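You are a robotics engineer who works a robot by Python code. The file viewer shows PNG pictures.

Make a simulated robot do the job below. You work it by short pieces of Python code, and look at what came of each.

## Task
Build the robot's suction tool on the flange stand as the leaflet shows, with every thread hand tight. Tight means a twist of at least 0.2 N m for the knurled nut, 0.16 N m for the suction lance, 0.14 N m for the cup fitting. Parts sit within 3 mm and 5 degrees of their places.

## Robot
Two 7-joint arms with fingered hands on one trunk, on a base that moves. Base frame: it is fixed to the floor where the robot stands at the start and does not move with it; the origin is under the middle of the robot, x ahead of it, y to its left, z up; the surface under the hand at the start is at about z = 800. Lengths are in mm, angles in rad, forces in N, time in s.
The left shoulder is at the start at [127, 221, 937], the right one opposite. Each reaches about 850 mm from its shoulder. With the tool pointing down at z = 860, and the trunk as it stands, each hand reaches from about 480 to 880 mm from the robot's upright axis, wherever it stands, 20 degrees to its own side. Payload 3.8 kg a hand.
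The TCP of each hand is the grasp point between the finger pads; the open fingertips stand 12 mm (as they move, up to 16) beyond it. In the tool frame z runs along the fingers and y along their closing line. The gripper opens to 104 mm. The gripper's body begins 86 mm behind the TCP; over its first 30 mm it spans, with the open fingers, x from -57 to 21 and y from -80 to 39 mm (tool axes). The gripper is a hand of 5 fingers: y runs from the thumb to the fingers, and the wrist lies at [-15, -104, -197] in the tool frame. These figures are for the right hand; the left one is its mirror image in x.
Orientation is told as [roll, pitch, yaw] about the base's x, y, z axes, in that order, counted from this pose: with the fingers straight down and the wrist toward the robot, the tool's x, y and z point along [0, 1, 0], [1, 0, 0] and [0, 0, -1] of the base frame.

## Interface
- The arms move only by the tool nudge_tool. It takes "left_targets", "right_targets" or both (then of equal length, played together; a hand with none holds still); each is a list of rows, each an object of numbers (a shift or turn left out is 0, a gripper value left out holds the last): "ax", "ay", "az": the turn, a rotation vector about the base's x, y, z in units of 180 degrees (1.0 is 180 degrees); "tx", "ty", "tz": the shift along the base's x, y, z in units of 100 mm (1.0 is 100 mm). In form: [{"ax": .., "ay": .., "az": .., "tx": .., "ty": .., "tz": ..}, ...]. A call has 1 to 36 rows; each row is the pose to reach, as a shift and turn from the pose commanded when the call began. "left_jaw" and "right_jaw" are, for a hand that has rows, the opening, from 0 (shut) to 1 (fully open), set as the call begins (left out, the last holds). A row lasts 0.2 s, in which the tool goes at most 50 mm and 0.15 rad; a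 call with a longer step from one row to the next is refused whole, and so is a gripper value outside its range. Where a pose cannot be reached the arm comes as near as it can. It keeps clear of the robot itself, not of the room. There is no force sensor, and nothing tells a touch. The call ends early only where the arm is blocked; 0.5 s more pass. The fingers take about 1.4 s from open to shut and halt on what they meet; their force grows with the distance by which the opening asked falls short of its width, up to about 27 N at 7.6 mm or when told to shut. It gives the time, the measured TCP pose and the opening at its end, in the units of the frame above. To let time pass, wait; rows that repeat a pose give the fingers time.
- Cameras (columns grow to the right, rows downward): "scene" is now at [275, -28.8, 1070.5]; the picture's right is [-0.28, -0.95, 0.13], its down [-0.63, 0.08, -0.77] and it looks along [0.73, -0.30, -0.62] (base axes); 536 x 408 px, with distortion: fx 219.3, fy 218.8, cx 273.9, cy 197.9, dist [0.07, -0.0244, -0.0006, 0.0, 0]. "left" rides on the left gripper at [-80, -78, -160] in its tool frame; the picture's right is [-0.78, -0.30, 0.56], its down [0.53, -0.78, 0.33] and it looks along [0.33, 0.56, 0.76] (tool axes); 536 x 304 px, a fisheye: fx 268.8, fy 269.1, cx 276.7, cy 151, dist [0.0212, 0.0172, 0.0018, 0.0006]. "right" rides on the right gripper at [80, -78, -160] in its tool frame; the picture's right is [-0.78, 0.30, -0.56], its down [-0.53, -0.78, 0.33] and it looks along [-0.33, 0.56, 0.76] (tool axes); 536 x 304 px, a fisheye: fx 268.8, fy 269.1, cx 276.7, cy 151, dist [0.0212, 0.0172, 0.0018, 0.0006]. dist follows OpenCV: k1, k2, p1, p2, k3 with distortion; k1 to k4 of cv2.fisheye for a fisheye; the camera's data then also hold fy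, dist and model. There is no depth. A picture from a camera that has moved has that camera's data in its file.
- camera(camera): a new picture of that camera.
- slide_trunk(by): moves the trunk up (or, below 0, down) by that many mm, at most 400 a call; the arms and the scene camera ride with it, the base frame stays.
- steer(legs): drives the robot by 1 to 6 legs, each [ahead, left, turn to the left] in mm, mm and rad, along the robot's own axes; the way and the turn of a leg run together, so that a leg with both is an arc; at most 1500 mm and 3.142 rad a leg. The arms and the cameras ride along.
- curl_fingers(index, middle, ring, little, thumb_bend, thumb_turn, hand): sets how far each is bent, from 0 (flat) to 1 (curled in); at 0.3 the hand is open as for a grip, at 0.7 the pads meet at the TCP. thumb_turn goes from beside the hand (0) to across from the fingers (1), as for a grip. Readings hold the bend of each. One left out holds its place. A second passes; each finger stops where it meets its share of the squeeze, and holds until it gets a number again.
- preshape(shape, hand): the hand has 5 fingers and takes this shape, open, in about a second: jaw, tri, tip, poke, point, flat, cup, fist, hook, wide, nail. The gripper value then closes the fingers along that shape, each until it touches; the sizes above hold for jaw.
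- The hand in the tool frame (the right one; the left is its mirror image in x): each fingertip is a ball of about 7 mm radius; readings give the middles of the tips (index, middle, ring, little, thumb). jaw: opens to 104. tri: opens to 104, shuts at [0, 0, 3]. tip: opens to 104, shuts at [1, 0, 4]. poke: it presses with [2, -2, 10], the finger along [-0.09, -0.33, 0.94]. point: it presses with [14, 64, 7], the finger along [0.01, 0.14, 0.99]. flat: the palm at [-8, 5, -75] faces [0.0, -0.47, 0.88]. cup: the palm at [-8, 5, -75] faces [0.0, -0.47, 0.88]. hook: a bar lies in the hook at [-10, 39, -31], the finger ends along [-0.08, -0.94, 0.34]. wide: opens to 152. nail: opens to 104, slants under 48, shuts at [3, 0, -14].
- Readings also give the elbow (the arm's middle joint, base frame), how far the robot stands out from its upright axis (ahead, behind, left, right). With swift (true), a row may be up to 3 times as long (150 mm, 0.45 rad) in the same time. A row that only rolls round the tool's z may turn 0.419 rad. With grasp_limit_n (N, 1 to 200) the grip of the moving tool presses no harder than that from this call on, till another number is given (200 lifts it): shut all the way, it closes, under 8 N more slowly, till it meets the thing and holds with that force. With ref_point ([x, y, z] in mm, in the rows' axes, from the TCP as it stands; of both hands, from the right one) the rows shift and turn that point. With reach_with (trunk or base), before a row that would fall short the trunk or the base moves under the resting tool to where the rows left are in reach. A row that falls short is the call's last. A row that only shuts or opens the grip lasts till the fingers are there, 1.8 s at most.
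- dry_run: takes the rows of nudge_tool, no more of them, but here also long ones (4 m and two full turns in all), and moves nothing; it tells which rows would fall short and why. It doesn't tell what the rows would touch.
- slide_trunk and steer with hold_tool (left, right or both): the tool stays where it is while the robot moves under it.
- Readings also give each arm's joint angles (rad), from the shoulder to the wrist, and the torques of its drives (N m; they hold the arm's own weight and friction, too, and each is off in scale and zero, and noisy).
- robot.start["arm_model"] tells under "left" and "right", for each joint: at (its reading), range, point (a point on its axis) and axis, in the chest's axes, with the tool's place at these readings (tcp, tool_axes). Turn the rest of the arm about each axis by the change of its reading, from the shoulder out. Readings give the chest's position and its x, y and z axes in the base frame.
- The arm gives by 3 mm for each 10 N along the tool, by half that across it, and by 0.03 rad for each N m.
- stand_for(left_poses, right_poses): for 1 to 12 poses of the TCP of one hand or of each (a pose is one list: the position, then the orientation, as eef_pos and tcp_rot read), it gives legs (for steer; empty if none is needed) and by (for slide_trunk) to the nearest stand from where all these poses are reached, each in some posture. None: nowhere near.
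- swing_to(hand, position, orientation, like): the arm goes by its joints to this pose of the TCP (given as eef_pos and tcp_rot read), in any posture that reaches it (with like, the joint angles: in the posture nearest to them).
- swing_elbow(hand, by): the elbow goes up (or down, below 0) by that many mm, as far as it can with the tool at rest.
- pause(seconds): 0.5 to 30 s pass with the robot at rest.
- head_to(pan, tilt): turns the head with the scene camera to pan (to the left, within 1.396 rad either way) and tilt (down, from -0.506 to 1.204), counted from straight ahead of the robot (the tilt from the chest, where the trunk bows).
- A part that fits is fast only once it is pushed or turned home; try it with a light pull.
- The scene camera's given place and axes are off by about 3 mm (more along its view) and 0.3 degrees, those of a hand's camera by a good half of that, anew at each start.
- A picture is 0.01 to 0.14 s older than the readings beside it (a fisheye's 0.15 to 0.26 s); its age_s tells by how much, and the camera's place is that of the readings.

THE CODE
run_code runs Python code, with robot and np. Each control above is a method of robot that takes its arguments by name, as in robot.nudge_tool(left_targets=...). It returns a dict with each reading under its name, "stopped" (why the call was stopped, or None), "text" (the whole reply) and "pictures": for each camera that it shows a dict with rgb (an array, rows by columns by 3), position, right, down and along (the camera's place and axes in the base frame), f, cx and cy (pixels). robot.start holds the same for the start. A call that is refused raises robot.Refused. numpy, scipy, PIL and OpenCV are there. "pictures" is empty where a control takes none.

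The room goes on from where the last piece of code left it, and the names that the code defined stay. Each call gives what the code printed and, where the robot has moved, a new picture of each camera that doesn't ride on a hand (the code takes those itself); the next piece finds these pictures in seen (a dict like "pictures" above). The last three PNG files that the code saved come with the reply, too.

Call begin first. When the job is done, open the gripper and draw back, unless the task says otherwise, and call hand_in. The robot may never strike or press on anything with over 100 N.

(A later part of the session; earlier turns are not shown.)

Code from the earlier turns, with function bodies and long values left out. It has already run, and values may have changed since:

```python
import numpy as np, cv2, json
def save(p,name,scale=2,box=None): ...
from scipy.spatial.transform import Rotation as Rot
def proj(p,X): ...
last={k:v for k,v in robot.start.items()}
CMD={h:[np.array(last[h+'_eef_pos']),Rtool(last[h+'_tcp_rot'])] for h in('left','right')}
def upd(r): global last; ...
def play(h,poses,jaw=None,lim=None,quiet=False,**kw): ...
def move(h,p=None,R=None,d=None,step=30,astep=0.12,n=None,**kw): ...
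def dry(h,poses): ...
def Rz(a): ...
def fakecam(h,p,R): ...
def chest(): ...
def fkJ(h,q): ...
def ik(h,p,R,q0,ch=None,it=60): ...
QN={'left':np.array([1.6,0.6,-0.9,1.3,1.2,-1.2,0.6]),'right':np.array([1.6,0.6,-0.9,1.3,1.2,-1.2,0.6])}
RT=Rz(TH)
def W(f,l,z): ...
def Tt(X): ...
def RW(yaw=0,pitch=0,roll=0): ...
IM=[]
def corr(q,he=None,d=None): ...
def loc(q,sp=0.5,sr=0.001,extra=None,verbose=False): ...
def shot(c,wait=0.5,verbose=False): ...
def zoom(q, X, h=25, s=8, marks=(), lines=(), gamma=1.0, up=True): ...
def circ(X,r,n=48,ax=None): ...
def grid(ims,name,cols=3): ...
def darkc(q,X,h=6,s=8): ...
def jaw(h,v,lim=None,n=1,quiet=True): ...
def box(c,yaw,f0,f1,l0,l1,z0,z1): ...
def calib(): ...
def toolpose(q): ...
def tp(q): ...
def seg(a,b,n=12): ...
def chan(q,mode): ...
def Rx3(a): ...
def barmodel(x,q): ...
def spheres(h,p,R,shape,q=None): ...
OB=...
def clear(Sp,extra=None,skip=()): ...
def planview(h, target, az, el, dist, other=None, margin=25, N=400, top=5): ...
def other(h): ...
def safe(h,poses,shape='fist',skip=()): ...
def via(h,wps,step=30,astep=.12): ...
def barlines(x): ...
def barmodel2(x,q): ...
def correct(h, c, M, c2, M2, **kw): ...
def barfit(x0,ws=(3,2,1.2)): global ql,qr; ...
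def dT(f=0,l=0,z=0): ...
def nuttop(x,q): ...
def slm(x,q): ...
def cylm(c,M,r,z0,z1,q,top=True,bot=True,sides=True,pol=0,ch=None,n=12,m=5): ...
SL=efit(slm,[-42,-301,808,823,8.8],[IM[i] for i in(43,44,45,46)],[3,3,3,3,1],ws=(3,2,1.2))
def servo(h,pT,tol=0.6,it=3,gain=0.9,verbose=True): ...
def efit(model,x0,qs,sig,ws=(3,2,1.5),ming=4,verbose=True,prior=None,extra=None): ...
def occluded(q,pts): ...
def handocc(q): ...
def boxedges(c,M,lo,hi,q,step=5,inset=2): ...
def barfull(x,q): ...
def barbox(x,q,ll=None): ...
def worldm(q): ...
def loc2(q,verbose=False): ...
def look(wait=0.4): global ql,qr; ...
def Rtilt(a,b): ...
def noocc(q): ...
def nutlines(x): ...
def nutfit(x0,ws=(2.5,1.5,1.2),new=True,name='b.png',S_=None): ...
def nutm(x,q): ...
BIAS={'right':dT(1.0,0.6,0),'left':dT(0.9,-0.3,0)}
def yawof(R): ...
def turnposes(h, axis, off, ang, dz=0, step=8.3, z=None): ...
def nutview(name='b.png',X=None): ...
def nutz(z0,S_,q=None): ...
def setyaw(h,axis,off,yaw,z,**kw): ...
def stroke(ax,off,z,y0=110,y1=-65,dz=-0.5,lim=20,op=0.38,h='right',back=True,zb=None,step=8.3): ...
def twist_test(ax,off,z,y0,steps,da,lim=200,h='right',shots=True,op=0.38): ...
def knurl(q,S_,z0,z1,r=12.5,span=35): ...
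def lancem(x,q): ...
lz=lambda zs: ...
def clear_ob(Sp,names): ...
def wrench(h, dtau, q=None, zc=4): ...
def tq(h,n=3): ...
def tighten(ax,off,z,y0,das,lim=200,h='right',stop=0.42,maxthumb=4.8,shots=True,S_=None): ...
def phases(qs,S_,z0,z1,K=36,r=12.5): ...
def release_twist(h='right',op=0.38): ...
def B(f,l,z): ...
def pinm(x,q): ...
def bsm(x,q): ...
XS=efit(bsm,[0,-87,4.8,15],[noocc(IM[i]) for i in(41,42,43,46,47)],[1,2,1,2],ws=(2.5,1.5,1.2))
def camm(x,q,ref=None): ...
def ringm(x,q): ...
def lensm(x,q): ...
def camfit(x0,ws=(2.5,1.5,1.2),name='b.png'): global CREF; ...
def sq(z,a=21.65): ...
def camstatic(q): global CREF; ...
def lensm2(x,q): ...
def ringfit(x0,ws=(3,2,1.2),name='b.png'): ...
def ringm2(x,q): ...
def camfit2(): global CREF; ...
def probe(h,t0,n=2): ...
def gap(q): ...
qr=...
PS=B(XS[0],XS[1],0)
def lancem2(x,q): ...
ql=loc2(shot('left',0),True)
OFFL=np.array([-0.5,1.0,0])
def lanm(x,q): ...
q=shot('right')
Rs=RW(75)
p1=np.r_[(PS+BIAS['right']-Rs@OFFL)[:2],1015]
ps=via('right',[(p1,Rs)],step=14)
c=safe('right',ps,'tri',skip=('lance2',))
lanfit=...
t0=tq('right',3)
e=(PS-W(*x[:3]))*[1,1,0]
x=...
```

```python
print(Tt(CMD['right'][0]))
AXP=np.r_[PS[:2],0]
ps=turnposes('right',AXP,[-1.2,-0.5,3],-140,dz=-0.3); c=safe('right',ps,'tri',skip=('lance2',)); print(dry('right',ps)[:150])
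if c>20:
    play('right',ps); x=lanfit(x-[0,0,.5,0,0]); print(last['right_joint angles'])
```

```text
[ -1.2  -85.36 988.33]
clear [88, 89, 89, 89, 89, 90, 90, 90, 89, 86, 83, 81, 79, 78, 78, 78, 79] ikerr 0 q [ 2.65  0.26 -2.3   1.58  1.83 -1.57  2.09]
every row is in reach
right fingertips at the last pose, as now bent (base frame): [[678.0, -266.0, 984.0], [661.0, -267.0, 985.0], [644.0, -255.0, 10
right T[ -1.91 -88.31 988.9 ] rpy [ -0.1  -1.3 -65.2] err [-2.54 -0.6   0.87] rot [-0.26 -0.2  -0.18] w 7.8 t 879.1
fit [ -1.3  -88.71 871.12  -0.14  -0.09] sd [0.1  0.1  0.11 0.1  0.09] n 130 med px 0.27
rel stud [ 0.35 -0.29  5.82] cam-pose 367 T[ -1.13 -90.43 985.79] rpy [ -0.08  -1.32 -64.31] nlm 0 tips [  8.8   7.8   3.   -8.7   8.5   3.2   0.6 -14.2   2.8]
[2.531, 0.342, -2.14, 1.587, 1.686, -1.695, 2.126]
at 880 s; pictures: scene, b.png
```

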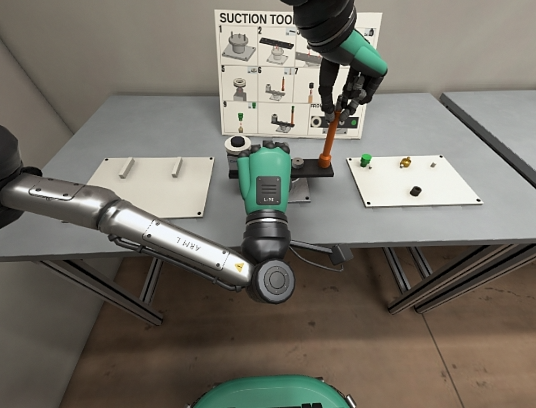

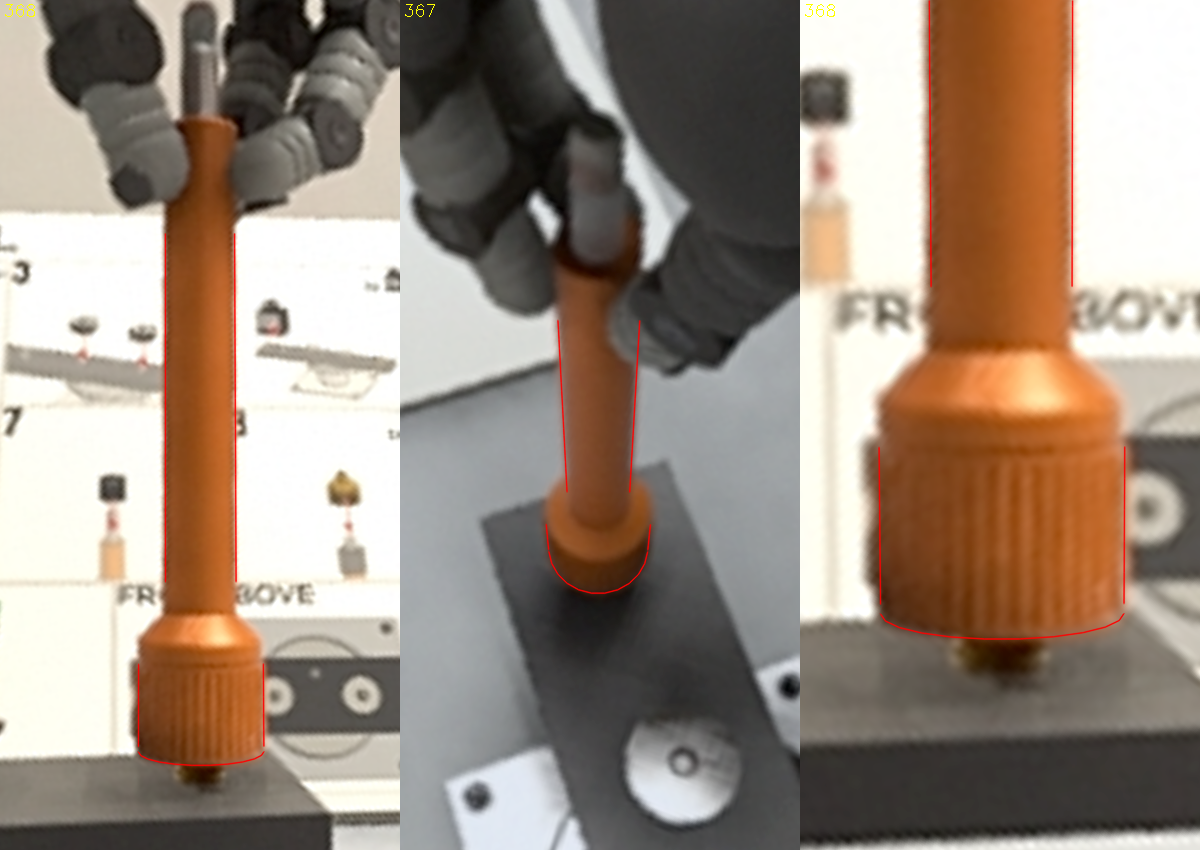

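```python
def lanz(z0,q=None):
    q=q or ql
    m=lambda x,q: lanm(np.r_[Tt(PS)[0],x[0],x[1],x[2],0],q)
    return efit(m,[Tt(PS)[1],z0,0],[q],[.5,2,1],ws=(2,1.2),verbose=False)
OFFL=[-0.8,-0.3,3]
move('right',d=[0,0,1],n=1,quiet=True); jaw('right',0.28,n=2)
ps=setyaw('right',AXP,OFFL,110,988.5); c=safe('right',ps,'tri',skip=('lance2',)); print(dry('right',ps)[:100]); play('right',ps)
ql=loc2(shot('left')); xz=lanz(871.1); zl=xz[1]; print(xz)
for k in range(4):
    stroke(AXP,OFFL,zl+116.5,dz=-0.75,lim=9,op=0.28)
    ql=loc2(shot('left')); xz=lanz(zl-.7); dz_=zl-xz[1]; zl=xz[1]; print(k,xz,dz_)
    if dz_<.4: break
grid([zoom(ql,PS+[0,0,70],(40,85),5,gamma=.8),zoom(ql,PS+[0,0,25],(20,42.5),10,gamma=.8)],'a.png',2)
```

```text
clear [77, 77, 77, 79, 80, 83, 85, 88, 90, 90, 90, 90, 89, 89, 88, 88, 86, 82, 78, 75, 73, 71] ikerr 0 q [ 2.09  0.63 -1.67  1.17  2.39 -1.58 -1.33]
every row is in reach
right fingertips at the last pose, as now bent (base frame): [[659.0, -237.0, 
right T[ -4.4  -89.35 989.2 ] rpy [ -0.2  -0.4 110. ] err [-2.9  -1.54  0.7 ] rot [ 0.46 -0.08 -0.02] w 30.0 t 886.5
[-88.64 871.25  -0.22]
  end: right T[ -1.05 -86.22 985.5 ] rpy [  0.3  -0.2 -64.7] err [-1.25  1.53 -1.5 ] rot [-0.09 -0.36  0.34] w 8.4 t 894.0 
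  tips [  9.8   9.8   3.8  -8.4  13.6   3.8   0.3 -11.    2.6] -> [  8.1   7.9   2.5  -9.8  12.2   3.2  -0.5 -12.2   3.1]
  dtau [-0.42  1.9  -2.36 -0.66 -0.29 -0.94 -0.04] wrench [-0.34 -5.47 -1.01 -2.62  4.81  1.02  0.01]
0 [-88.75 870.59  -0.4 ] 0.6549262059473904
  end: right T[ -0.08 -87.23 986.6 ] rpy [  0.6  -0.1 -64.8] err [-0.29  0.52  0.35] rot [ 0.19 -0.54  0.22] w 7.5 t 908.1 
  tips [  8.6   9.5   2.   -9.8  12.4   3.7   0.3 -10.5   1.9] -> [  8.6   6.6   3.9  -7.8  10.5   4.3  -0.1 -12.8   2.3]
  dtau [-0.06  1.55 -2.2  -1.12 -0.64 -0.64  0.16] wrench [ 1.87 -4.65 -0.69 -0.29  5.    0.69  0.15]
1 [-88.67 869.88  -0.1 ] 0.7069150721181359
  end: right T[  0.75 -85.58 985.8 ] rpy [  0.5   0.3 -64.8] err [0.54 2.17 0.21] rot [ 0.48 -0.35  0.22] w 5.1 t 922.1 
  tips [  8.6   7.8   3.5  -7.8  12.5   2.3  -0.2 -11.8   1.9] -> [  9.2   6.1   4.5  -8.8  10.7   2.8   1.8 -11.6   3.3]
  dtau [-0.4   1.66 -2.23 -1.23 -0.4  -0.82  0.03] wrench [ 0.6  -5.11 -0.96 -1.64  4.88  0.95  0.05]
2 [-88.71 869.2   -0.37] 0.6867868316705881
  end: right T[ -0.31 -86.68 984.3 ] rpy [  0.5   0.1 -64.5] err [-0.52  1.08 -0.58] rot [ 0.27 -0.44  0.45] w 6.3 t 935.9 
  tips [  9.3   7.9   4.1  -9.   13.    4.8  -0.2 -11.3   2.2] -> [  8.4   6.9   3.2  -8.   10.6   2.8   0.3 -11.9   2.6]
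  dtau [-0.07  2.06 -3.   -1.02 -0.38 -1.13 -0.07] wrench [-0.45 -6.59 -0.5  -3.23  5.76  0.53 -0.01]
3 [-88.64 868.56  -0.33] 0.6372240376329046
at 943 s; pictures: scene, a.png
```

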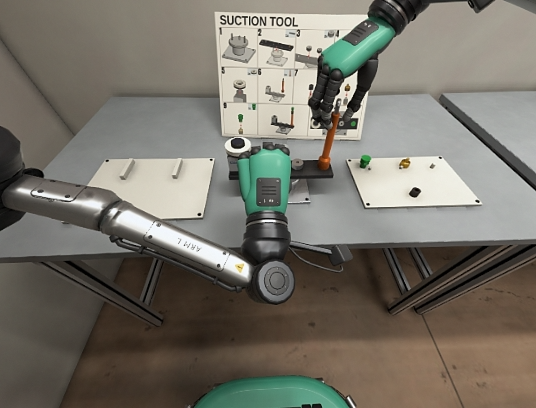

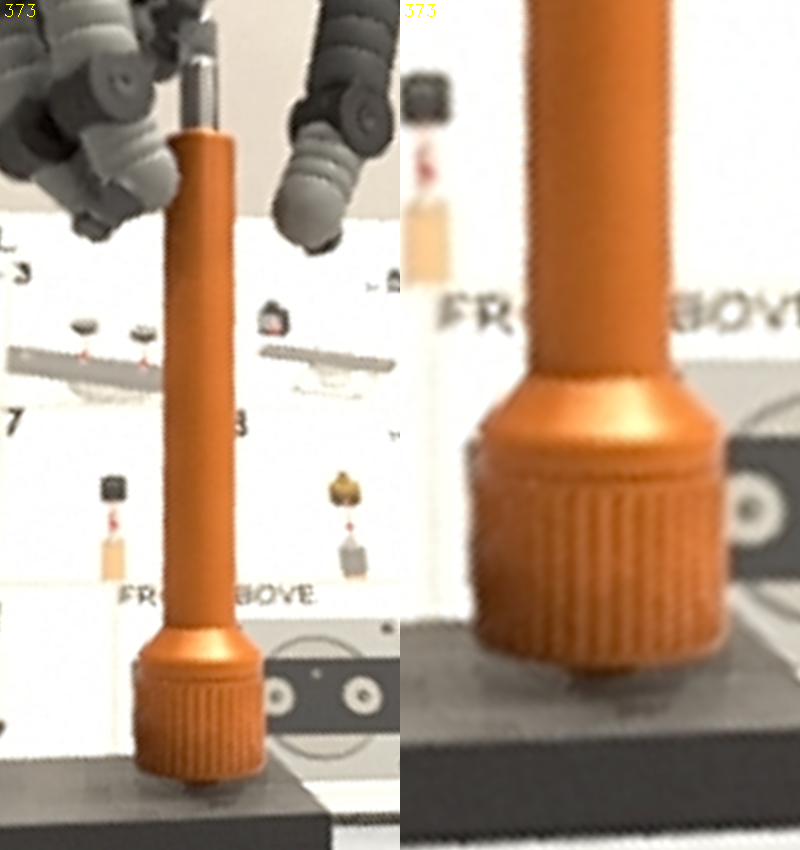

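```python
OFFL=[-0.8,0.9,3]; BIAS['right']=dT(1.2,1.0,0); PS=W(-1.5,-88.6,865.3); AXP=np.r_[PS[:2],0]
play('right',setyaw('right',AXP,OFFL,110,zl+116.5),quiet=True)
for k in range(4):
    stroke(AXP,OFFL,zl+116.5,dz=-0.7,lim=9,op=0.28)
    ql=loc2(shot('left')); xz=lanz(zl-.6); dz_=zl-xz[1]; zl=xz[1]; print(k,xz,dz_)
    if dz_<.45 or zl<866.3: break
grid([zoom(ql,PS+[0,0,70],(40,85),5,gamma=.8),zoom(ql,PS+[0,0,25],(20,42.5),10,gamma=.8,lines=[circ(PS,12.3)])],'a.png',2)
```

```text
end: right T[  0.02 -85.13 983.8 ] rpy [  0.6  -0.2 -64.8] err [-0.03  1.32 -0.56] rot [ 0.06 -0.67  0.23] w 7.7 t 950.4 
  tips [ 7.5  9.7  3.4 -7.9 14.1  3.9  0.2 -9.6  2.5] -> [  8.6   8.    3.3  -8.8  11.4   3.5  -0.2 -11.1   2.8]
  dtau [ 0.98  1.49 -1.99 -0.81 -0.29 -1.06 -0.11] wrench [-1.43 -5.15  1.54 -3.47  4.07 -1.52 -0.05]
0 [-88.65 867.99  -0.15] 0.5736856231052343
  end: right T[  1.09 -85.12 982.5 ] rpy [  0.6  -0.1 -64.8] err [ 1.05  1.33 -1.16] rot [ 0.14 -0.57  0.22] w 5.9 t 964.9 
  tips [  8.7   7.4   4.9  -9.8  14.4   4.1  -0.1 -10.1   3. ] -> [  8.5   5.5   4.9  -7.9  12.5   2.9  -1.  -11.    2.7]
  dtau [-0.92  1.39 -3.51 -0.65 -0.25 -1.07 -0.07] wrench [-0.33 -6.34 -2.27 -2.98  5.59  2.3  -0.  ]
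1 [-88.65 867.24  -0.1 ] 0.7449496100459783
  end: right T[  0.99 -84.62 982.8 ] rpy [  0.3  -0.1 -64.5] err [ 0.95  1.83 -0.29] rot [ 0.02 -0.31  0.45] w 4.1 t 978.7 
  tips [  8.9   7.3   4.9  -9.1  12.7   3.6   0.1 -10.6   3.7] -> [  9.4   4.2   3.9  -8.   11.6   4.   -0.4 -11.6   3.6]
  dtau [-0.27  1.53 -2.16 -0.1  -0.16 -0.94 -0.09] wrench [-1.17 -4.92 -0.72 -3.15  3.95  0.74 -0.01]
2 [-88.7  866.57  -0.24] 0.6728708239345451
  end: right T[  0.94 -84.75 981.8 ] rpy [  0.4   0.2 -64.7] err [ 0.9   1.7  -0.54] rot [ 0.38 -0.27  0.28] w 6.2 t 992.7 
  tips [  8.8   7.8   4.4  -8.4  12.4   3.2  -0.4 -10.8   2. ] -> [  9.4   4.2   3.7  -8.7  12.    3.3  -3.1 -12.7   2.1]
  dtau [-0.07  1.47 -2.18 -1.11 -0.44 -1.   -0.04] wrench [-0.03 -5.49 -0.15 -2.36  4.96  0.14 -0.01]
3 [-88.74 866.14  -0.31] 0.4303112813217922
at 1000 s; pictures: scene, a.png
```

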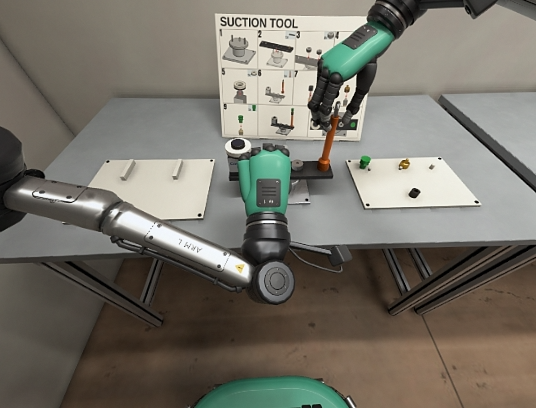

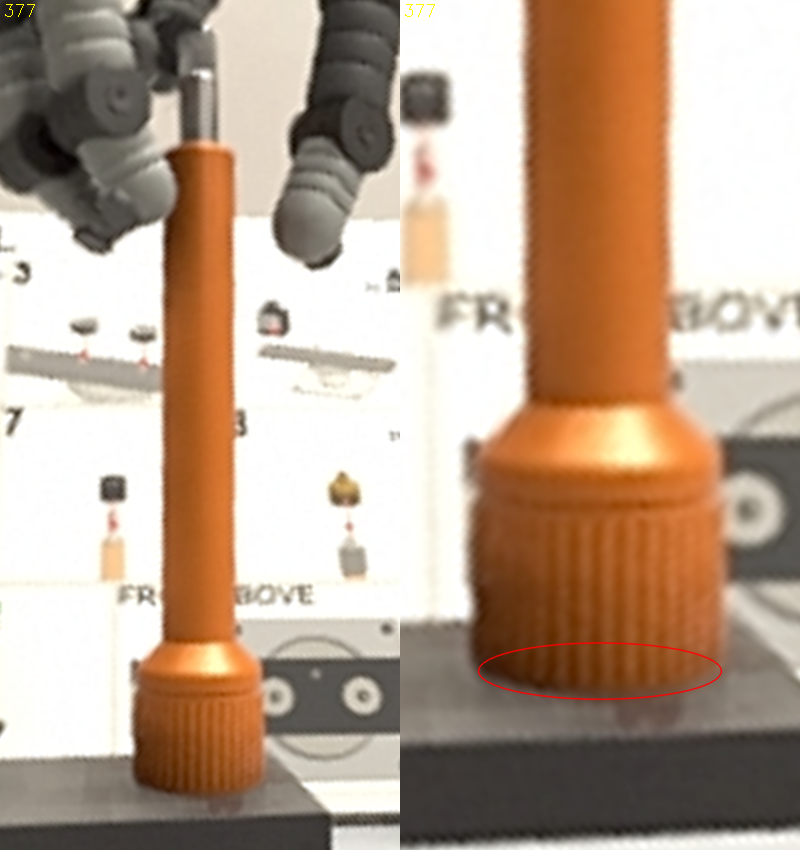

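```python
def Rtl(yaw,al): return RW(yaw)@Rot.from_euler('y',al,degrees=True).as_matrix()
GP=np.array([0,0.5,3.5])
def tpose(ax,z,yaw,al): R=Rtl(yaw,al); return (np.r_[(ax+BIAS['right'])[:2],z]-R@GP,R)
OB['lance2']=[(PS+[0,0,z],7.5) for z in range(35,153,6)]
move('right',d=[0,0,65],step=13,quiet=True)
for yaw in(50,30,10,-10,-30):
    p_,R_=tpose(AXP,879,yaw,35); qq,e=ik('right',p_,R_,np.array(last['right_joint angles'])); Sp=spheres('right',p_,R_,'tri',qq)
    print(yaw,round(e,1),qq,'lance',round(clear_ob(Sp[4:],['lance2'])),'left',round(clear(Sp,other('right'),skip=('lance2','bar','stand'))))
ps=via('right',[tpose(AXP,1045,35,35),tpose(AXP,900,35,35)],step=15); print(dry('right',ps)[:150]); safe('right',ps,'tri',skip=('lance2',))
```

```text
50 0.0 [ 1.88  0.83 -1.79  1.31  2.5  -1.09 -0.47] lance 7 left 60
30 0.3 [ 1.98  1.01 -1.9   1.62  2.33 -0.74 -0.08] lance 7 left 54
10 0.0 [ 2.21  1.08 -2.15  1.88  1.87 -0.46  0.63] lance 6 left 54
-10 0.1 [ 2.28  1.1  -2.21  2.08  1.05 -0.56  1.67] lance 6 left 54
-30 0.4 [ 2.12  1.06 -2.02  2.19  0.74 -0.96  2.19] lance 6 left 60
every row is in reach
right fingertips at the last pose, as now bent (base frame): [[688.0, -246.0, 904.0], [690.0, -261.0, 894.0], [673.0, -313.0, 93
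clear [105, 107, 110, 112, 114, 117, 119, 122, 124, 127, 129, 130, 123, 118, 105, 91, 76, 62, 48, 34, 21, 7] ikerr 0 q [ 1.99  0.97 -1.86  1.55  2.39 -0.86 -0.17]
at 1001 s; pictures: scene
```

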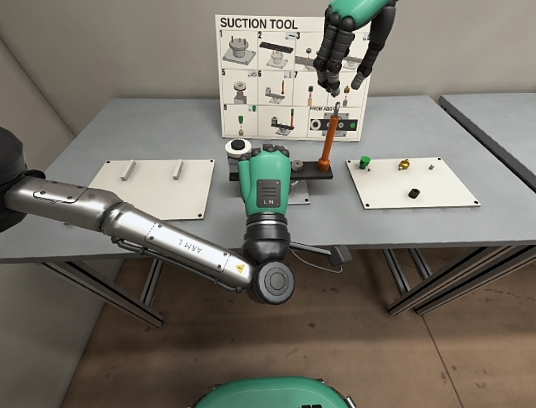

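```python
ps=via('right',[tpose(AXP,1045,60,35),tpose(AXP,960,60,35)],step=15); print(dry('right',ps)[:100]); play('right',ps,jaw=0.42)
ql=loc2(shot('left')); a=zoom(ql,PS+[0,0,90],(80,100),3.5,gamma=.8)
p_,R_=tpose(AXP,893,60,35); move('right',p_,R_,step=9)
look(); print(tp(qr)); grid([a,zoom(ql,PS+[0,0,70],(80,100),3.5,gamma=.8)],'a.png',2); save(qr,'b.png',2)
```

```text
every row is in reach
right fingertips at the last pose, as now bent (base frame): [[681.0, -239.0, 
right T[ -0.83 -92.2  961.8 ] rpy [34.9 -0.2 60.2] err [-2.02 -3.16 -1.07] rot [ 0.15 -0.21  0.19] w 42.4 t 1004.6
right T[ -0.44 -91.06 894.6 ] rpy [35.  -0.1 60.1] err [-1.63 -2.02 -1.27] rot [ 0.1  -0.05  0.13] w 42.4 t 1007.0
cam-pose 379 T[ -1.99 -91.59 894.9 ] rpy [34.9  -0.02 59.83] nlm 3
at 1008 s; pictures: scene, a.png, b.png
```

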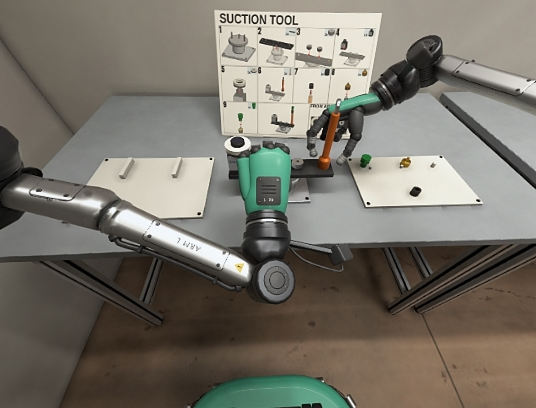

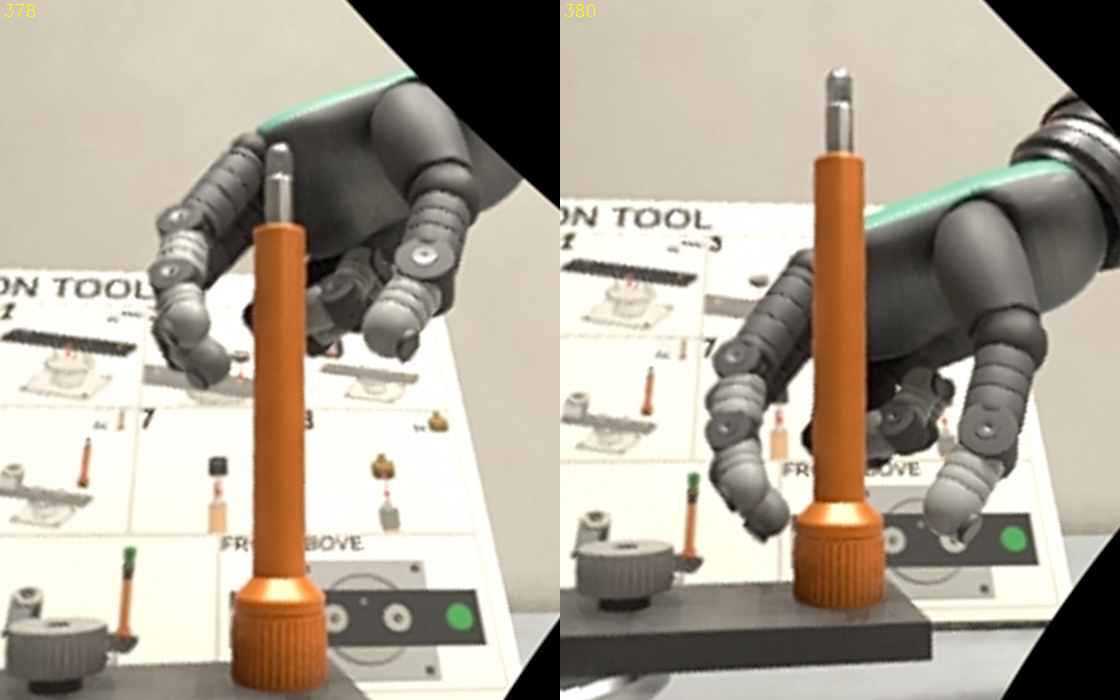

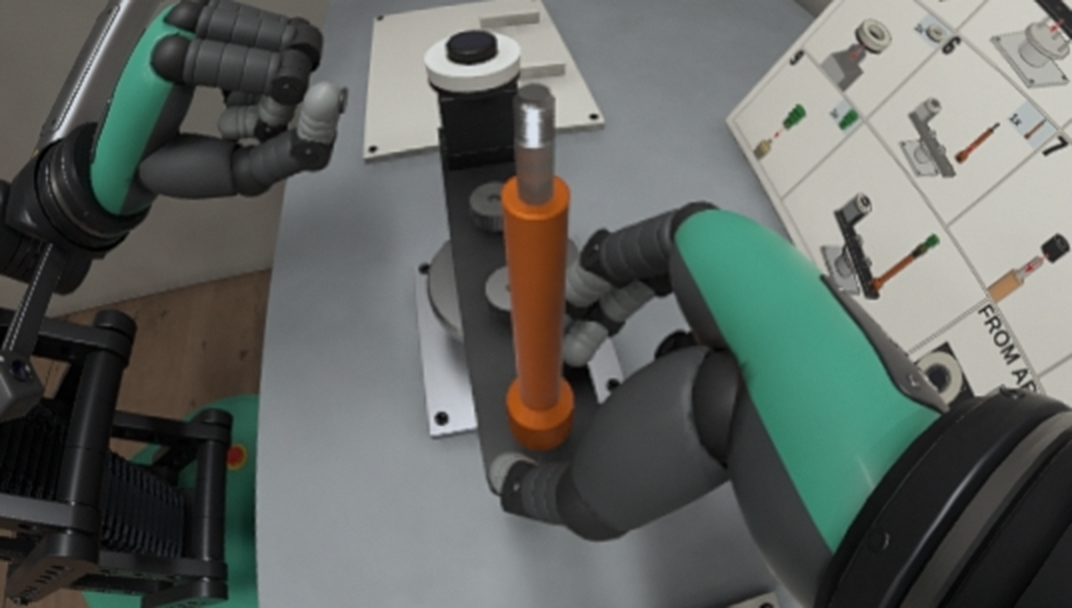

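```python
def wrench2(h,dtau,gp,q=None):
    # force at the grip point and clockwise twist about the vertical
    q=np.array(last[h+'_joint angles'] if q is None else q); cp,cR=chest(); p,R,J,_=fkJ(h,q)
    Jw=cR@J[3:]/300; Jv=cR@J[:3]/1000+np.cross(Jw.T,cR@R@np.array(gp)/1000).T
    A=np.vstack([RT.T@Jv,-Jw[2:]]).T; dtau=np.array(dtau); sd=np.array([.5,.5,.4,.4,.12,.12,.02])+.08*abs(dtau)*np.r_[np.ones(6),0]
    return np.linalg.lstsq(A/sd[:,None],dtau/sd,rcond=None)[0]
def center(ax,z,yaw,al,gp=GP,it=2,tol=.6):
    for k in range(it+1):
        q=loc2(shot('right')); p_,R_=toolpose(q); e=np.r_[ax[:2],z]-(p_+R_@gp)
        if np.linalg.norm(e)<tol or k==it: break
        move('right',d=e*.9,n=1,quiet=True)
    print('centre left',RT.T@e,q['nlm'])
def rot_here(h,ang,gp,step=4):
    p0,Ra=CMD[h]; c=p0+Ra@gp; n=int(np.ceil(abs(ang)/step))
    return [(c-Rz(ang*k/n)@Ra@gp,Rz(ang*k/n)@Ra) for k in range(1,n+1)]
def tighten2(gp,das,lim=200,stop=.45,maxthumb=4.5,op=.42,h='right'):
    play(h,rot_here(h,3,gp),quiet=True); play(h,rot_here(h,-3,gp),quiet=True)
    t0=tq(h,3); jaw(h,0,lim=lim,n=3); out=[]; a=0; Fs=None
    for da in [0]+list(das):
        if da: play(h,rot_here(h,-da,gp),quiet=True); a+=da
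        t=tq(h,2); F=np.array(last[h+'_fingertips'])[[0,1,4]]; w=wrench2(h,t-t0,gp); Fs=F if Fs is None else Fs
        print(a,'j7 %.2f'%(t-t0)[6],'F',w[:3],'twist %.2f'%w[3],'tips',F.ravel()); out.append(shot('left',0))
        if abs(F-Fs).max()>maxthumb or w[3]>stop: break
    t1=tq(h,3); jaw(h,op,n=2); upd(robot.pause(seconds=0.5)); t2=tq(h,3); w=wrench2(h,t1-t2,gp); print('release F',w[:3],'twist %.2f'%w[3])
    out.append(shot('left',0)); play(h,rot_here(h,a,gp,8),quiet=True)
    return out
move('right',d=dT(1.8,1.5,-11),step=4,quiet=True); center(AXP,880,60,35)
qs=tighten2(GP,[4]*9)
def phases(qs,S_,z0,z1,K=36,r=12.5,sel=(-35,35)):
    out=[];Ks=[]
    for q in qs:
        q=loc2(q); A,v=knurl(q,S_,z0,z1,r,span=45); m=(A>sel[0])&(A<sel[1]); A,v=A[m],v[m]; hn=np.hanning(len(v))
        ks=np.arange(20,50); Ks.append(int(ks[np.argmax([abs(np.sum(v*hn*np.exp(-1j*k*np.radians(A)))) for k in ks])]))
        F=np.sum(v*hn*np.exp(-1j*K*np.radians(A))); out.append((float(round(np.degrees(np.angle(F))/K,1)),round(abs(F))))
    print(out,Ks)
phases(qs,Tt(PS)[:2],868,874,r=12.3); print(lanz(866,loc2(qs[-1])))
grid([zoom(q,PS+[0,0,14],(27,18),8,gamma=.8) for q in qs[::2]],'a.png',3)
```

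```text
centre left [-0.46  0.12 -0.23] 2
0 j7 0.04 F [ 0.15 -0.81  0.46] twist 0.07 tips [  9.8  16.5   4.1  -8.   16.    3.8   0.1 -16.    3.3]
4 j7 0.10 F [0.79 0.13 0.8 ] twist 0.12 tips [  8.3  16.3   3.7  -9.2  16.3   3.6  -1.3 -15.2   2.5]
8 j7 0.12 F [ 1.    0.76 -0.34] twist 0.18 tips [  8.3  16.3   3.7  -9.8  16.3   3.5  -1.9 -16.2   1.6]
12 j7 0.19 F [ 1.11  1.93 -0.76] twist 0.27 tips [  8.3  16.3   3.7  -9.8  16.3   3.5  -1.9 -16.2   1.6]
16 j7 0.21 F [ 1.28  1.72 -0.71] twist 0.30 tips [  8.3  16.3   3.7  -9.3  15.2   3.3  -1.9 -16.2   1.6]
20 j7 0.27 F [ 1.48  1.38 -0.83] twist 0.40 tips [  8.3  16.3   3.7  -9.3  15.2   3.3  -1.2 -16.1   1.5]
24 j7 0.28 F [ 1.83  2.09 -1.31] twist 0.41 tips [  8.3  16.3   3.7  -8.2  16.4   3.1  -1.2 -16.1   1.5]
28 j7 0.35 F [ 1.45  3.17 -1.46] twist 0.47 tips [  8.3  16.3   3.7  -8.2  16.4   3.1  -1.2 -16.1   1.5]
release F [ 0.18  2.53 -0.53] twist 0.36
[(-1.8, 280), (-1.7, 267), (0.0, 257), (3.0, 251), (-4.5, 252), (-1.1, 216), (2.3, 202), (4.7, 178), (-4.8, 268)] [35, 35, 35, 35, 35, 35, 36, 35, 35]
[-88.53 866.06  -0.12]
at 1028 s; pictures: scene, a.png
```

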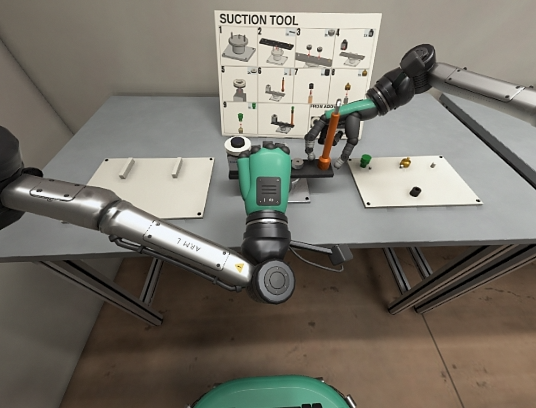

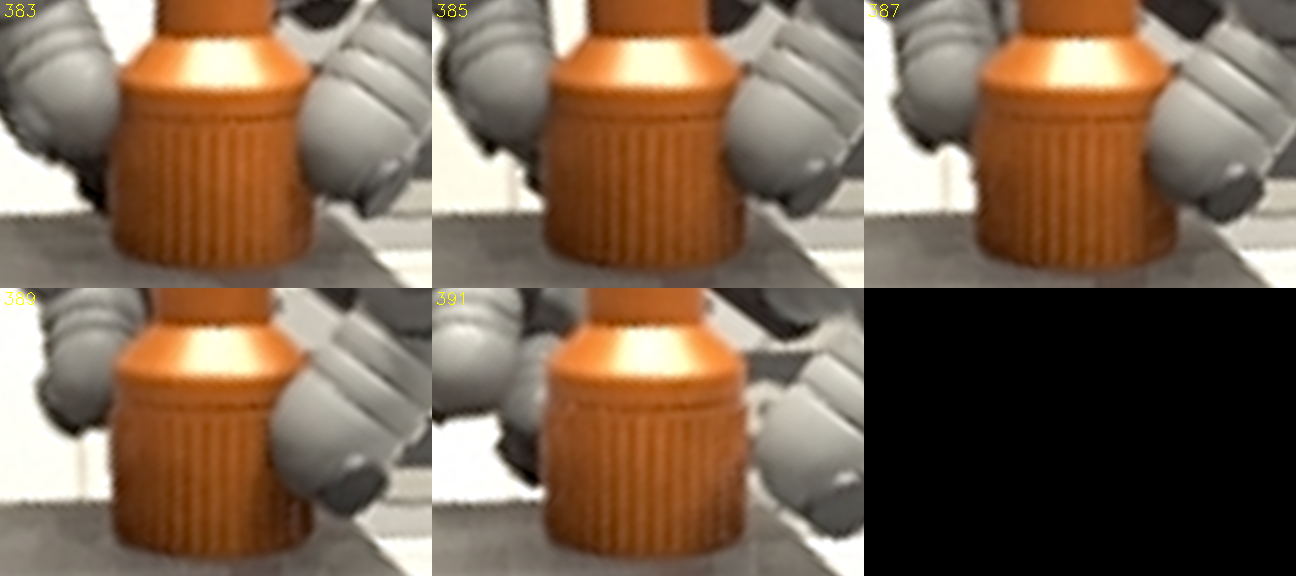

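```python
move('right',d=[0,0,30],step=8,quiet=True); move('right',d=[0,0,140],step=18,quiet=True)
ps=via('right',[(W(-10,-200,1040),RW(30)),(W(SL[0],SL[1],930),RW(10))]); safe('right',ps,'tri'); play('right',ps,quiet=True)
sw=[]
for y in range(-70,121,20):
    for z in(1005,1060):
        p_=np.r_[PS[:2],z]; qq,e=ik('right',p_,RW(y),QN['right']); sw.append(spheres('right',p_,RW(y),'tri',qq if e<2 else None))
SW=np.vstack(sw)
for T_,rpy in [((-50,30,1020),(10,-55,-8)),((-40,30,1010),(10,-55,-8)),((-30,35,1015),(10,-60,-8)),((-25,40,1030),(10,-62,-10))]:
    p_=W(*T_); R_=RW(rpy[2],rpy[1],rpy[0]); q=fakecam('left',p_,R_); qq,e=ik('left',p_,R_,np.array(last['left_joint angles']))
    print(T_,rpy,'cam',Tt(q['position']).round(),'uv',proj(q,[PS+[0,0,z] for z in(0,60,130,190)]).round().tolist(),'clr',round(clear(spheres('left',p_,R_,'fist',qq),SW)),round(e),qq)
```

```text
clear [21, 19, 25, 35, 48, 63, 78, 86, 99, 115, 112, 93, 75] ikerr 0 q [ 2.27  1.5  -1.87  1.99  1.46 -1.09  0.35]
(-50, 30, 1020) (10, -55, -8) cam [-226.  -54. 1039.] uv [[495.0, 232.0], [467.0, 184.0], [422.0, 119.0], [375.0, 62.0]] clr 48 0 [ 1.88  0.42 -1.7   2.27 -0.02 -1.85  1.58]
(-40, 30, 1010) (10, -55, -8) cam [-216.  -54. 1029.] uv [[495.0, 229.0], [465.0, 178.0], [417.0, 110.0], [368.0, 50.0]] clr 45 0 [ 1.87  0.43 -1.73  2.24 -0.04 -1.82  1.6 ]
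(-30, 35, 1015) (10, -60, -8) cam [-207.  -49. 1020.] uv [[513.0, 246.0], [482.0, 190.0], [433.0, 116.0], [381.0, 53.0]] clr 45 0 [ 1.89  0.44 -1.79  2.23 -0.14 -1.81  1.65]
(-25, 40, 1030) (10, -62, -10) cam [-205.  -38. 1029.] uv [[527.0, 260.0], [498.0, 205.0], [450.0, 130.0], [400.0, 66.0]] clr 44 0 [ 1.93  0.49 -1.8   2.25 -0.16 -1.75  1.67]
at 1034 s; pictures: scene
```

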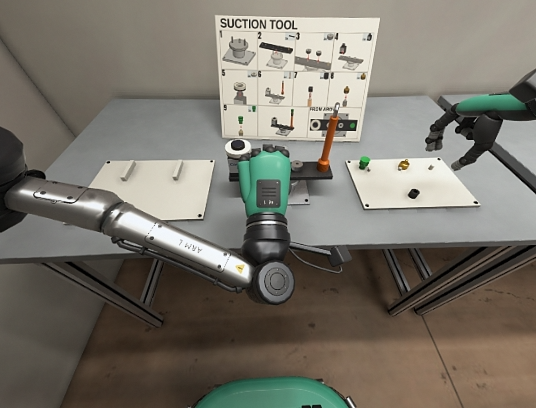

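```python
plv,Rlv=W(-33,35,1016),RW(-8,-60,10)
ps=via('left',[(plv,Rlv)],step=15); c=safe('left',ps); print(dry('left',ps)[:100]); play('left',ps)
def lanstatic(q): return lanm(np.r_[Tt(PS)[:2],866.0,0,0],q)
EXTRA=[lanstatic]
ql=loc2(shot('left'),True)
qr=shot('right',0,verbose=True); qr['occ']=handocc(qr)
SL=efit(slm,SL,[qr]+[IM[i] for i in(43,44,45,46)],[3,3,3,3,1],ws=(2,1.2))
ticks=[(circ(PS+[0,0,z-865.3],r),(255,0,0)) for z,r in[(991,7),(1005,4),(1017,3)]]
grid([zoom(ql,PS+[0,0,138],(20,25),14,gamma=.9),zoom(ql,PS+[0,0,138],(20,25),14,gamma=.9,lines=ticks)],'a.png',2); save(ql,'b.png',2)
```

```text
clear [43, 48, 55, 63, 73] ikerr 0 q [ 1.88  0.44 -1.78  2.24 -0.14 -1.82  1.64]
every row is in reach
left fingertips at the last pose, as now bent (base frame): [[634.0, -118.0, 1
left T[ -34.     34.05 1016.5 ] rpy [  9.7 -59.9  -7.7] err [-1.   -0.95  0.5 ] rot [-0.12  0.09  0.07] w 95.9 t 1035.8
fit [-0.43  0.89  0.37 -0.2   0.05  0.02] sd [0.38 0.37 0.52 0.09 0.07 0.06] n 116 med px 0.19
loc ['sFR', 'rFL', 'rBL'] [-0.61 -0.39 -0.07] [-0.05  0.02  0.06] res 0.09
fit [ -41.58 -302.17  808.21  823.82    8.82] sd [0.05 0.05 0.27 0.24 0.04] n 170 med px 0.08
at 1036 s; pictures: scene, a.png, b.png
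```

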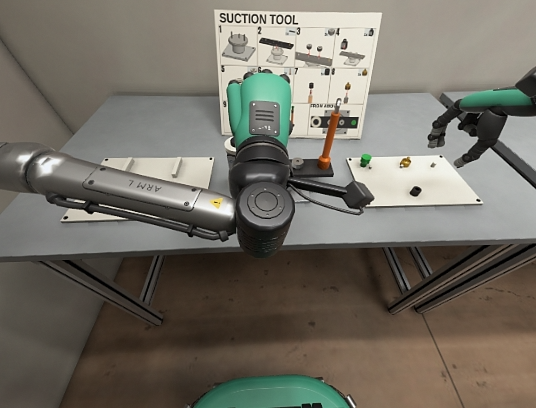

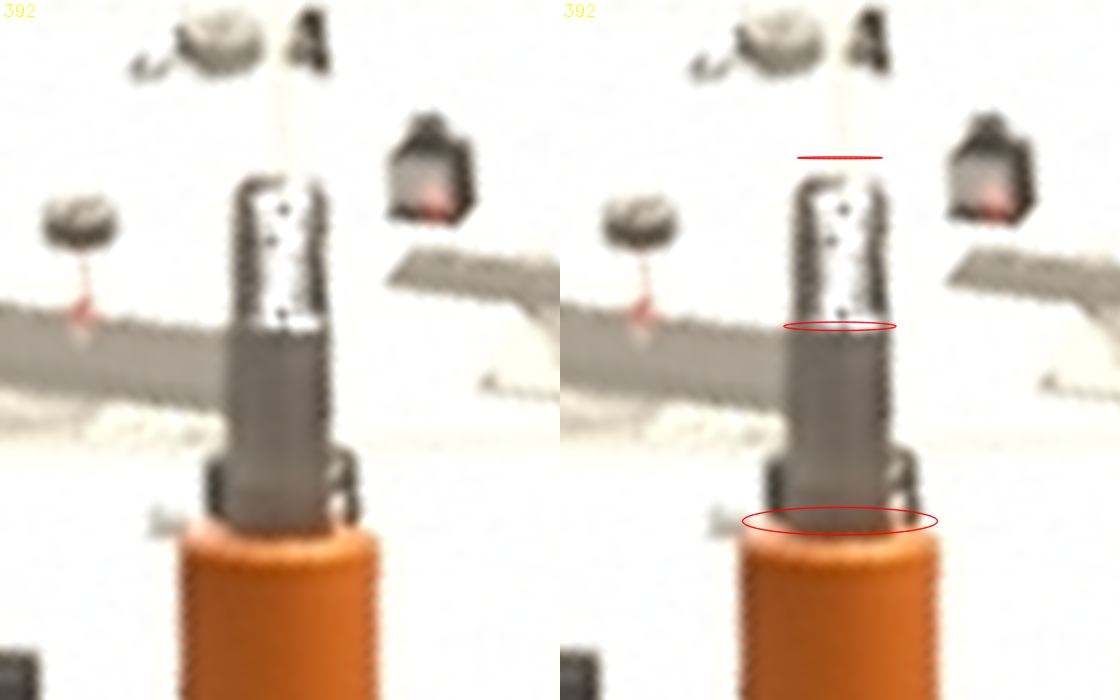

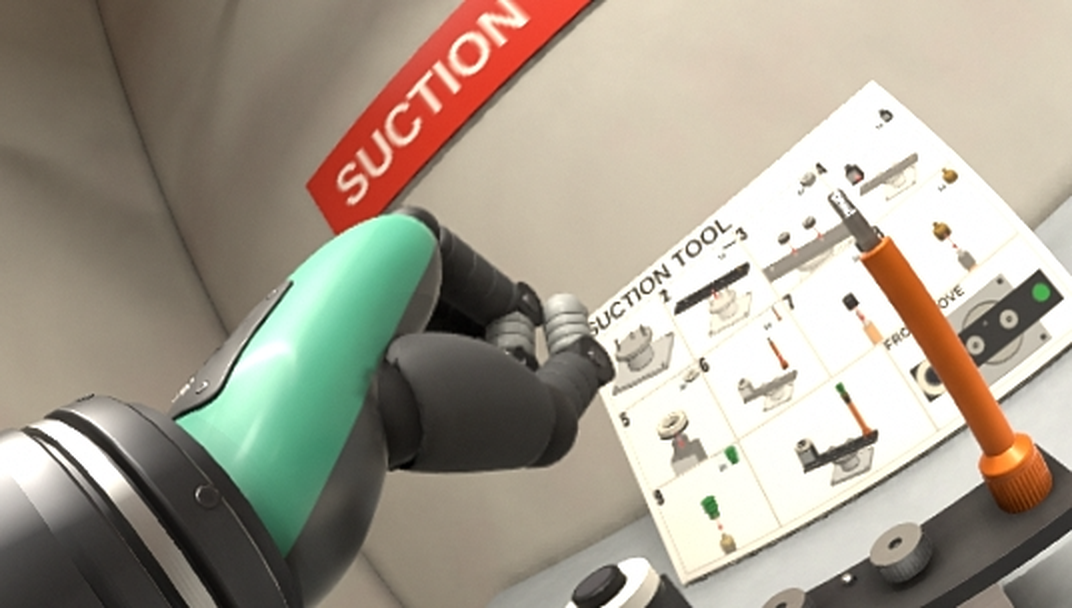

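```python
Rg=RW(10); OFFS=np.array([-0.4,0.8,0]); pg=W(SL[0],SL[1],820.9)-Rg@OFFS
move('right',pg+[0,0,28],Rg,step=20,jaw=0.34,quiet=True); q=servo('right',pg+[0,0,28],tol=.9,it=1)
move('right',d=[0,0,-26],step=8,quiet=True); q=servo('right',pg,tol=.6,it=2)
jaw('right',0,lim=7,n=3); jaw('right',0,lim=10,n=2); print(last['right_fingertips'],last['right_grip_width'])
move('right',d=[0,0,20],step=5,quiet=True); q=shot('right'); a=zoom(q,toolpose(q)[0],35,9,gamma=.6); print(last['right_fingertips'])
move('right',d=[0,0,200],step=25,quiet=True)
Rs=RW(80); p1=np.r_[(PS+BIAS['right']-Rs@OFFS)[:2],1048]
ps=via('right',[(p1,Rs)],step=20); c=safe('right',ps,'tri',skip=('lance2',))
if c>20:
    play('right',ps); move('right',d=[0,0,-12],step=4,quiet=True); look(); print(tp(qr))
    grid([a]+[zoom(q,PS+[0,0,158],35,9,gamma=.6) for q in(ql,qr)],'a.png',2)
```

```text
cam-pose 395 T[ -42.07 -301.63  849.29] rpy [ 0.09 -0.37 10.24] nlm 3 left [-0.37 -0.28 -0.39]
cam-pose 397 T[ -42.82 -301.71  820.7 ] rpy [ 0.13 -0.35 10.25] nlm 2 left [ 0.38 -0.2   0.2 ]
[[8.5, 12.9, 4.4], [-9.8, 10.8, 4.1], [-25.7, -5.7, -64.1], [-37.3, -6.2, -70.2], [0.4, -13.6, 3.4]] 10.4
[[8.5, 12.9, 4.4], [-8.3, 9.9, 4.1], [-26.0, -5.0, -65.5], [-36.6, -4.7, -69.7], [0.4, -13.6, 3.4]]
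clear [187, 188, 188, 176, 166, 150, 131, 113, 95, 79, 64] ikerr 0 q [ 2.06  0.76 -1.43  1.36  2.12 -1.43 -0.71]
right T[  -1.55  -89.68 1046.6 ] rpy [ 0.1 -0.1 79.7] err [-0.72 -1.37 -1.4 ] rot [ 0.08  0.1  -0.28] w 10.0 t 1051.3
cam-pose 399 T[  -3.13  -90.1  1033.79] rpy [ 0.11 -0.33 79.39] nlm 4
at 1053 s; pictures: scene, a.png
```

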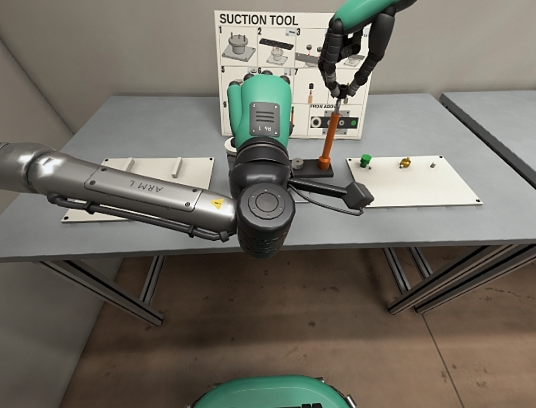

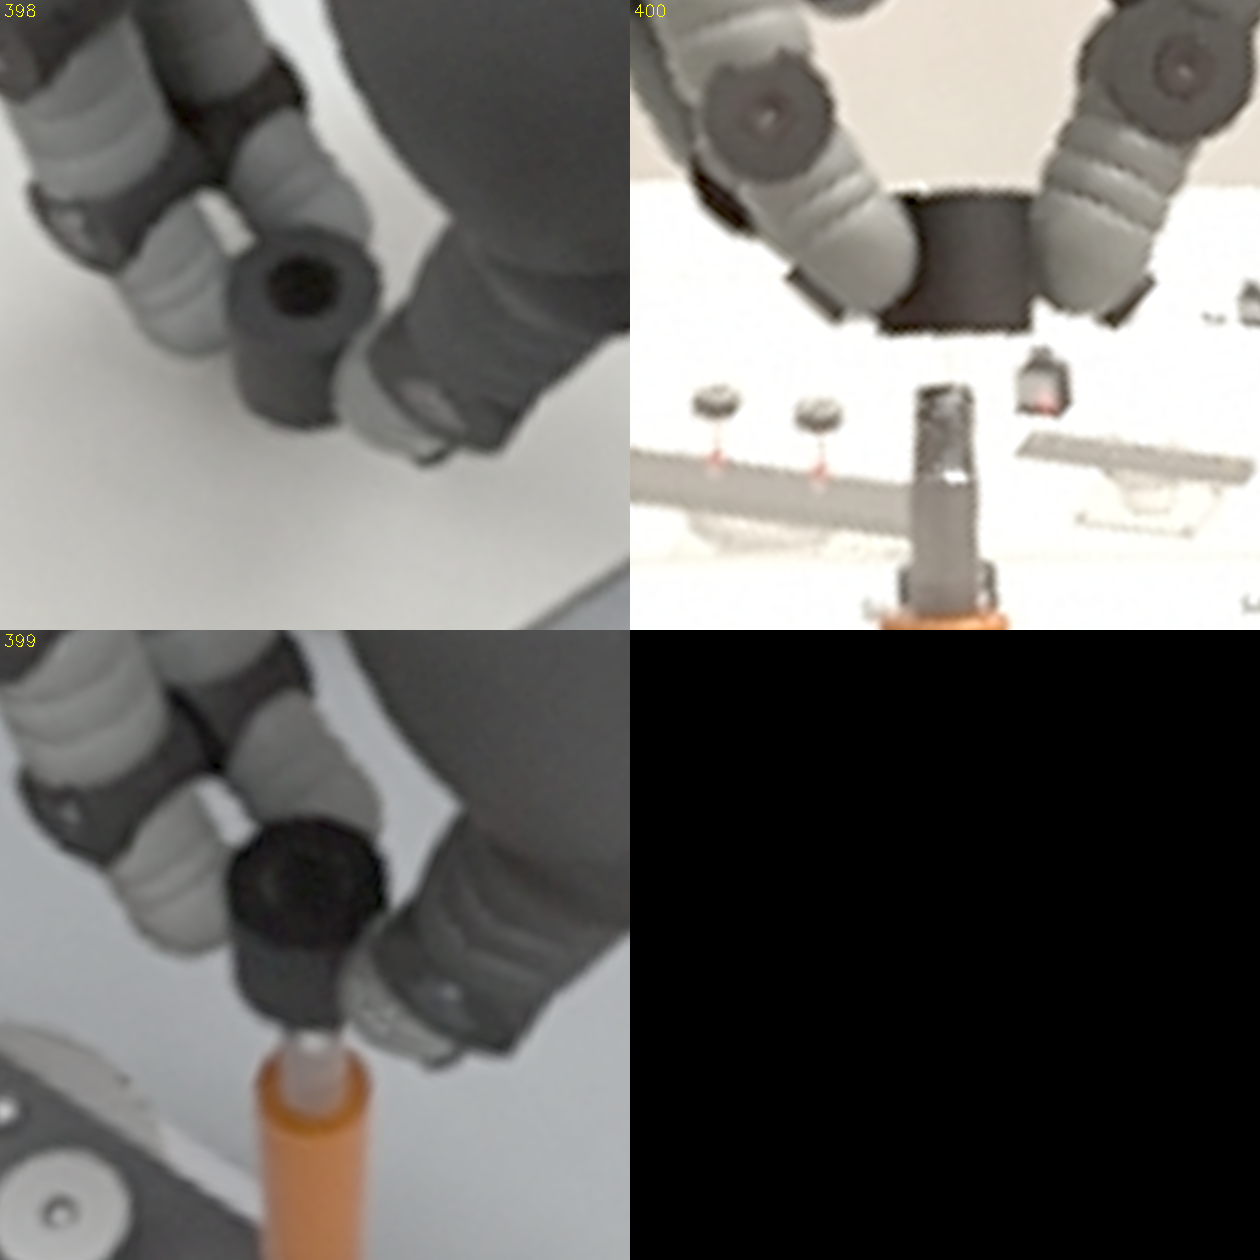

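```python
def topm(x,q):
    c=W(x[0],x[1],0); return cylm(c,RT,7.0,955,986,q,top=False,bot=False,m=14,ch=(1,0,-1))
def topfit(verbose=False):
    return efit(topm,Tt(PS)[:2],[noocc(ql),noocc(qr)],[1.5,1.5],ws=(2,1.2),verbose=verbose)
def slm2(x,q):
    c=W(*x[:3]); M=Rtilt(x[3],x[4]); out=cylm(c,M,8.8,0,15.6,q,top=False,n=16,m=8)
    if q['cam']=='right': out+=[(c+circ([0,0,15.6],8.8,30)@M.T,0,None)]
    else: out+=cylm(c,M,8.8,15.6,15.6,q,top=False,sides=False,n=16)
    return out
def partfit(model,x0,ws=(2.5,1.5,1.2),name='b.png',new=True,sig=(3,3,3,2,2),dz=8,occ=False):
    global TOP
    if new: look()
    TOP=topfit(); x=efit(model,x0,[ql,qr] if occ else [noocc(ql),noocc(qr)],sig,ws=ws)
    p_,R_=toolpose(qr); print('top',TOP,'rel',x[:2]-TOP,'z',round(x[2],2),'in tool',R_.T@(W(*x[:3])-p_),'tcp z',round(p_[2],1),'tips',np.array(last['right_fingertips'])[[0,1,4]].ravel())
    if name: grid([zoom(q,W(*TOP,x0[2]+dz*.5),26,12,gamma=.6,lines=[m[0] for m in model(x,q)]+[(m[0],(0,0,255)) for m in topm(TOP,q)]) for q in(ql,qr)],name,2)
    return x
x=partfit(slm2,[-2.2,-89.8,1022,0,0],new=False,name='a.png')
move('right',d=dT(*(TOP-x[:2]),1018-x[2]),n=3,quiet=True); x=partfit(slm2,[*TOP,1018,0,0])
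for k in range(3):
    e=TOP-x[:2]
    if np.linalg.norm(e)<0.5: break
    move('right',d=dT(*(e*.9),0),n=1,quiet=True); x=partfit(slm2,x)
```

```text
fit [  -2.7   -89.02 1021.02   -1.79   -0.15] sd [0.09 0.1  0.06 0.37 0.47] n 96 med px 0.17
top [ -1.53 -88.57] rel [-1.17 -0.45] z 1021.02 in tool [-0.24  1.07 12.78] tcp z 1033.8 tips [  9.7  13.1   3.8  -8.9  10.6   2.6   0.4 -13.6   3.4]
fit [  -0.17  -88.42 1018.69   -0.84   -0.41] sd [0.09 0.1  0.07 0.42 0.47] n 87 med px 0.15
top [ -1.56 -88.64] rel [1.39 0.21] z 1018.69 in tool [-0.54  1.64 13.25] tcp z 1031.9 tips [  9.7  13.1   3.8  -8.9  10.6   2.6   0.4 -13.6   3.4]
fit [  -1.93  -88.62 1019.2    -0.85    1.2 ] sd [0.09 0.1  0.07 0.41 0.48] n 89 med px 0.16
top [ -1.63 -88.61] rel [-0.3  -0.01] z 1019.2 in tool [-0.68  1.64 13.6 ] tcp z 1032.8 tips [  9.3  12.3   3.2  -8.9  10.6   2.6   0.4 -13.6   3.4]
at 1055 s; pictures: scene, a.png, b.png
```

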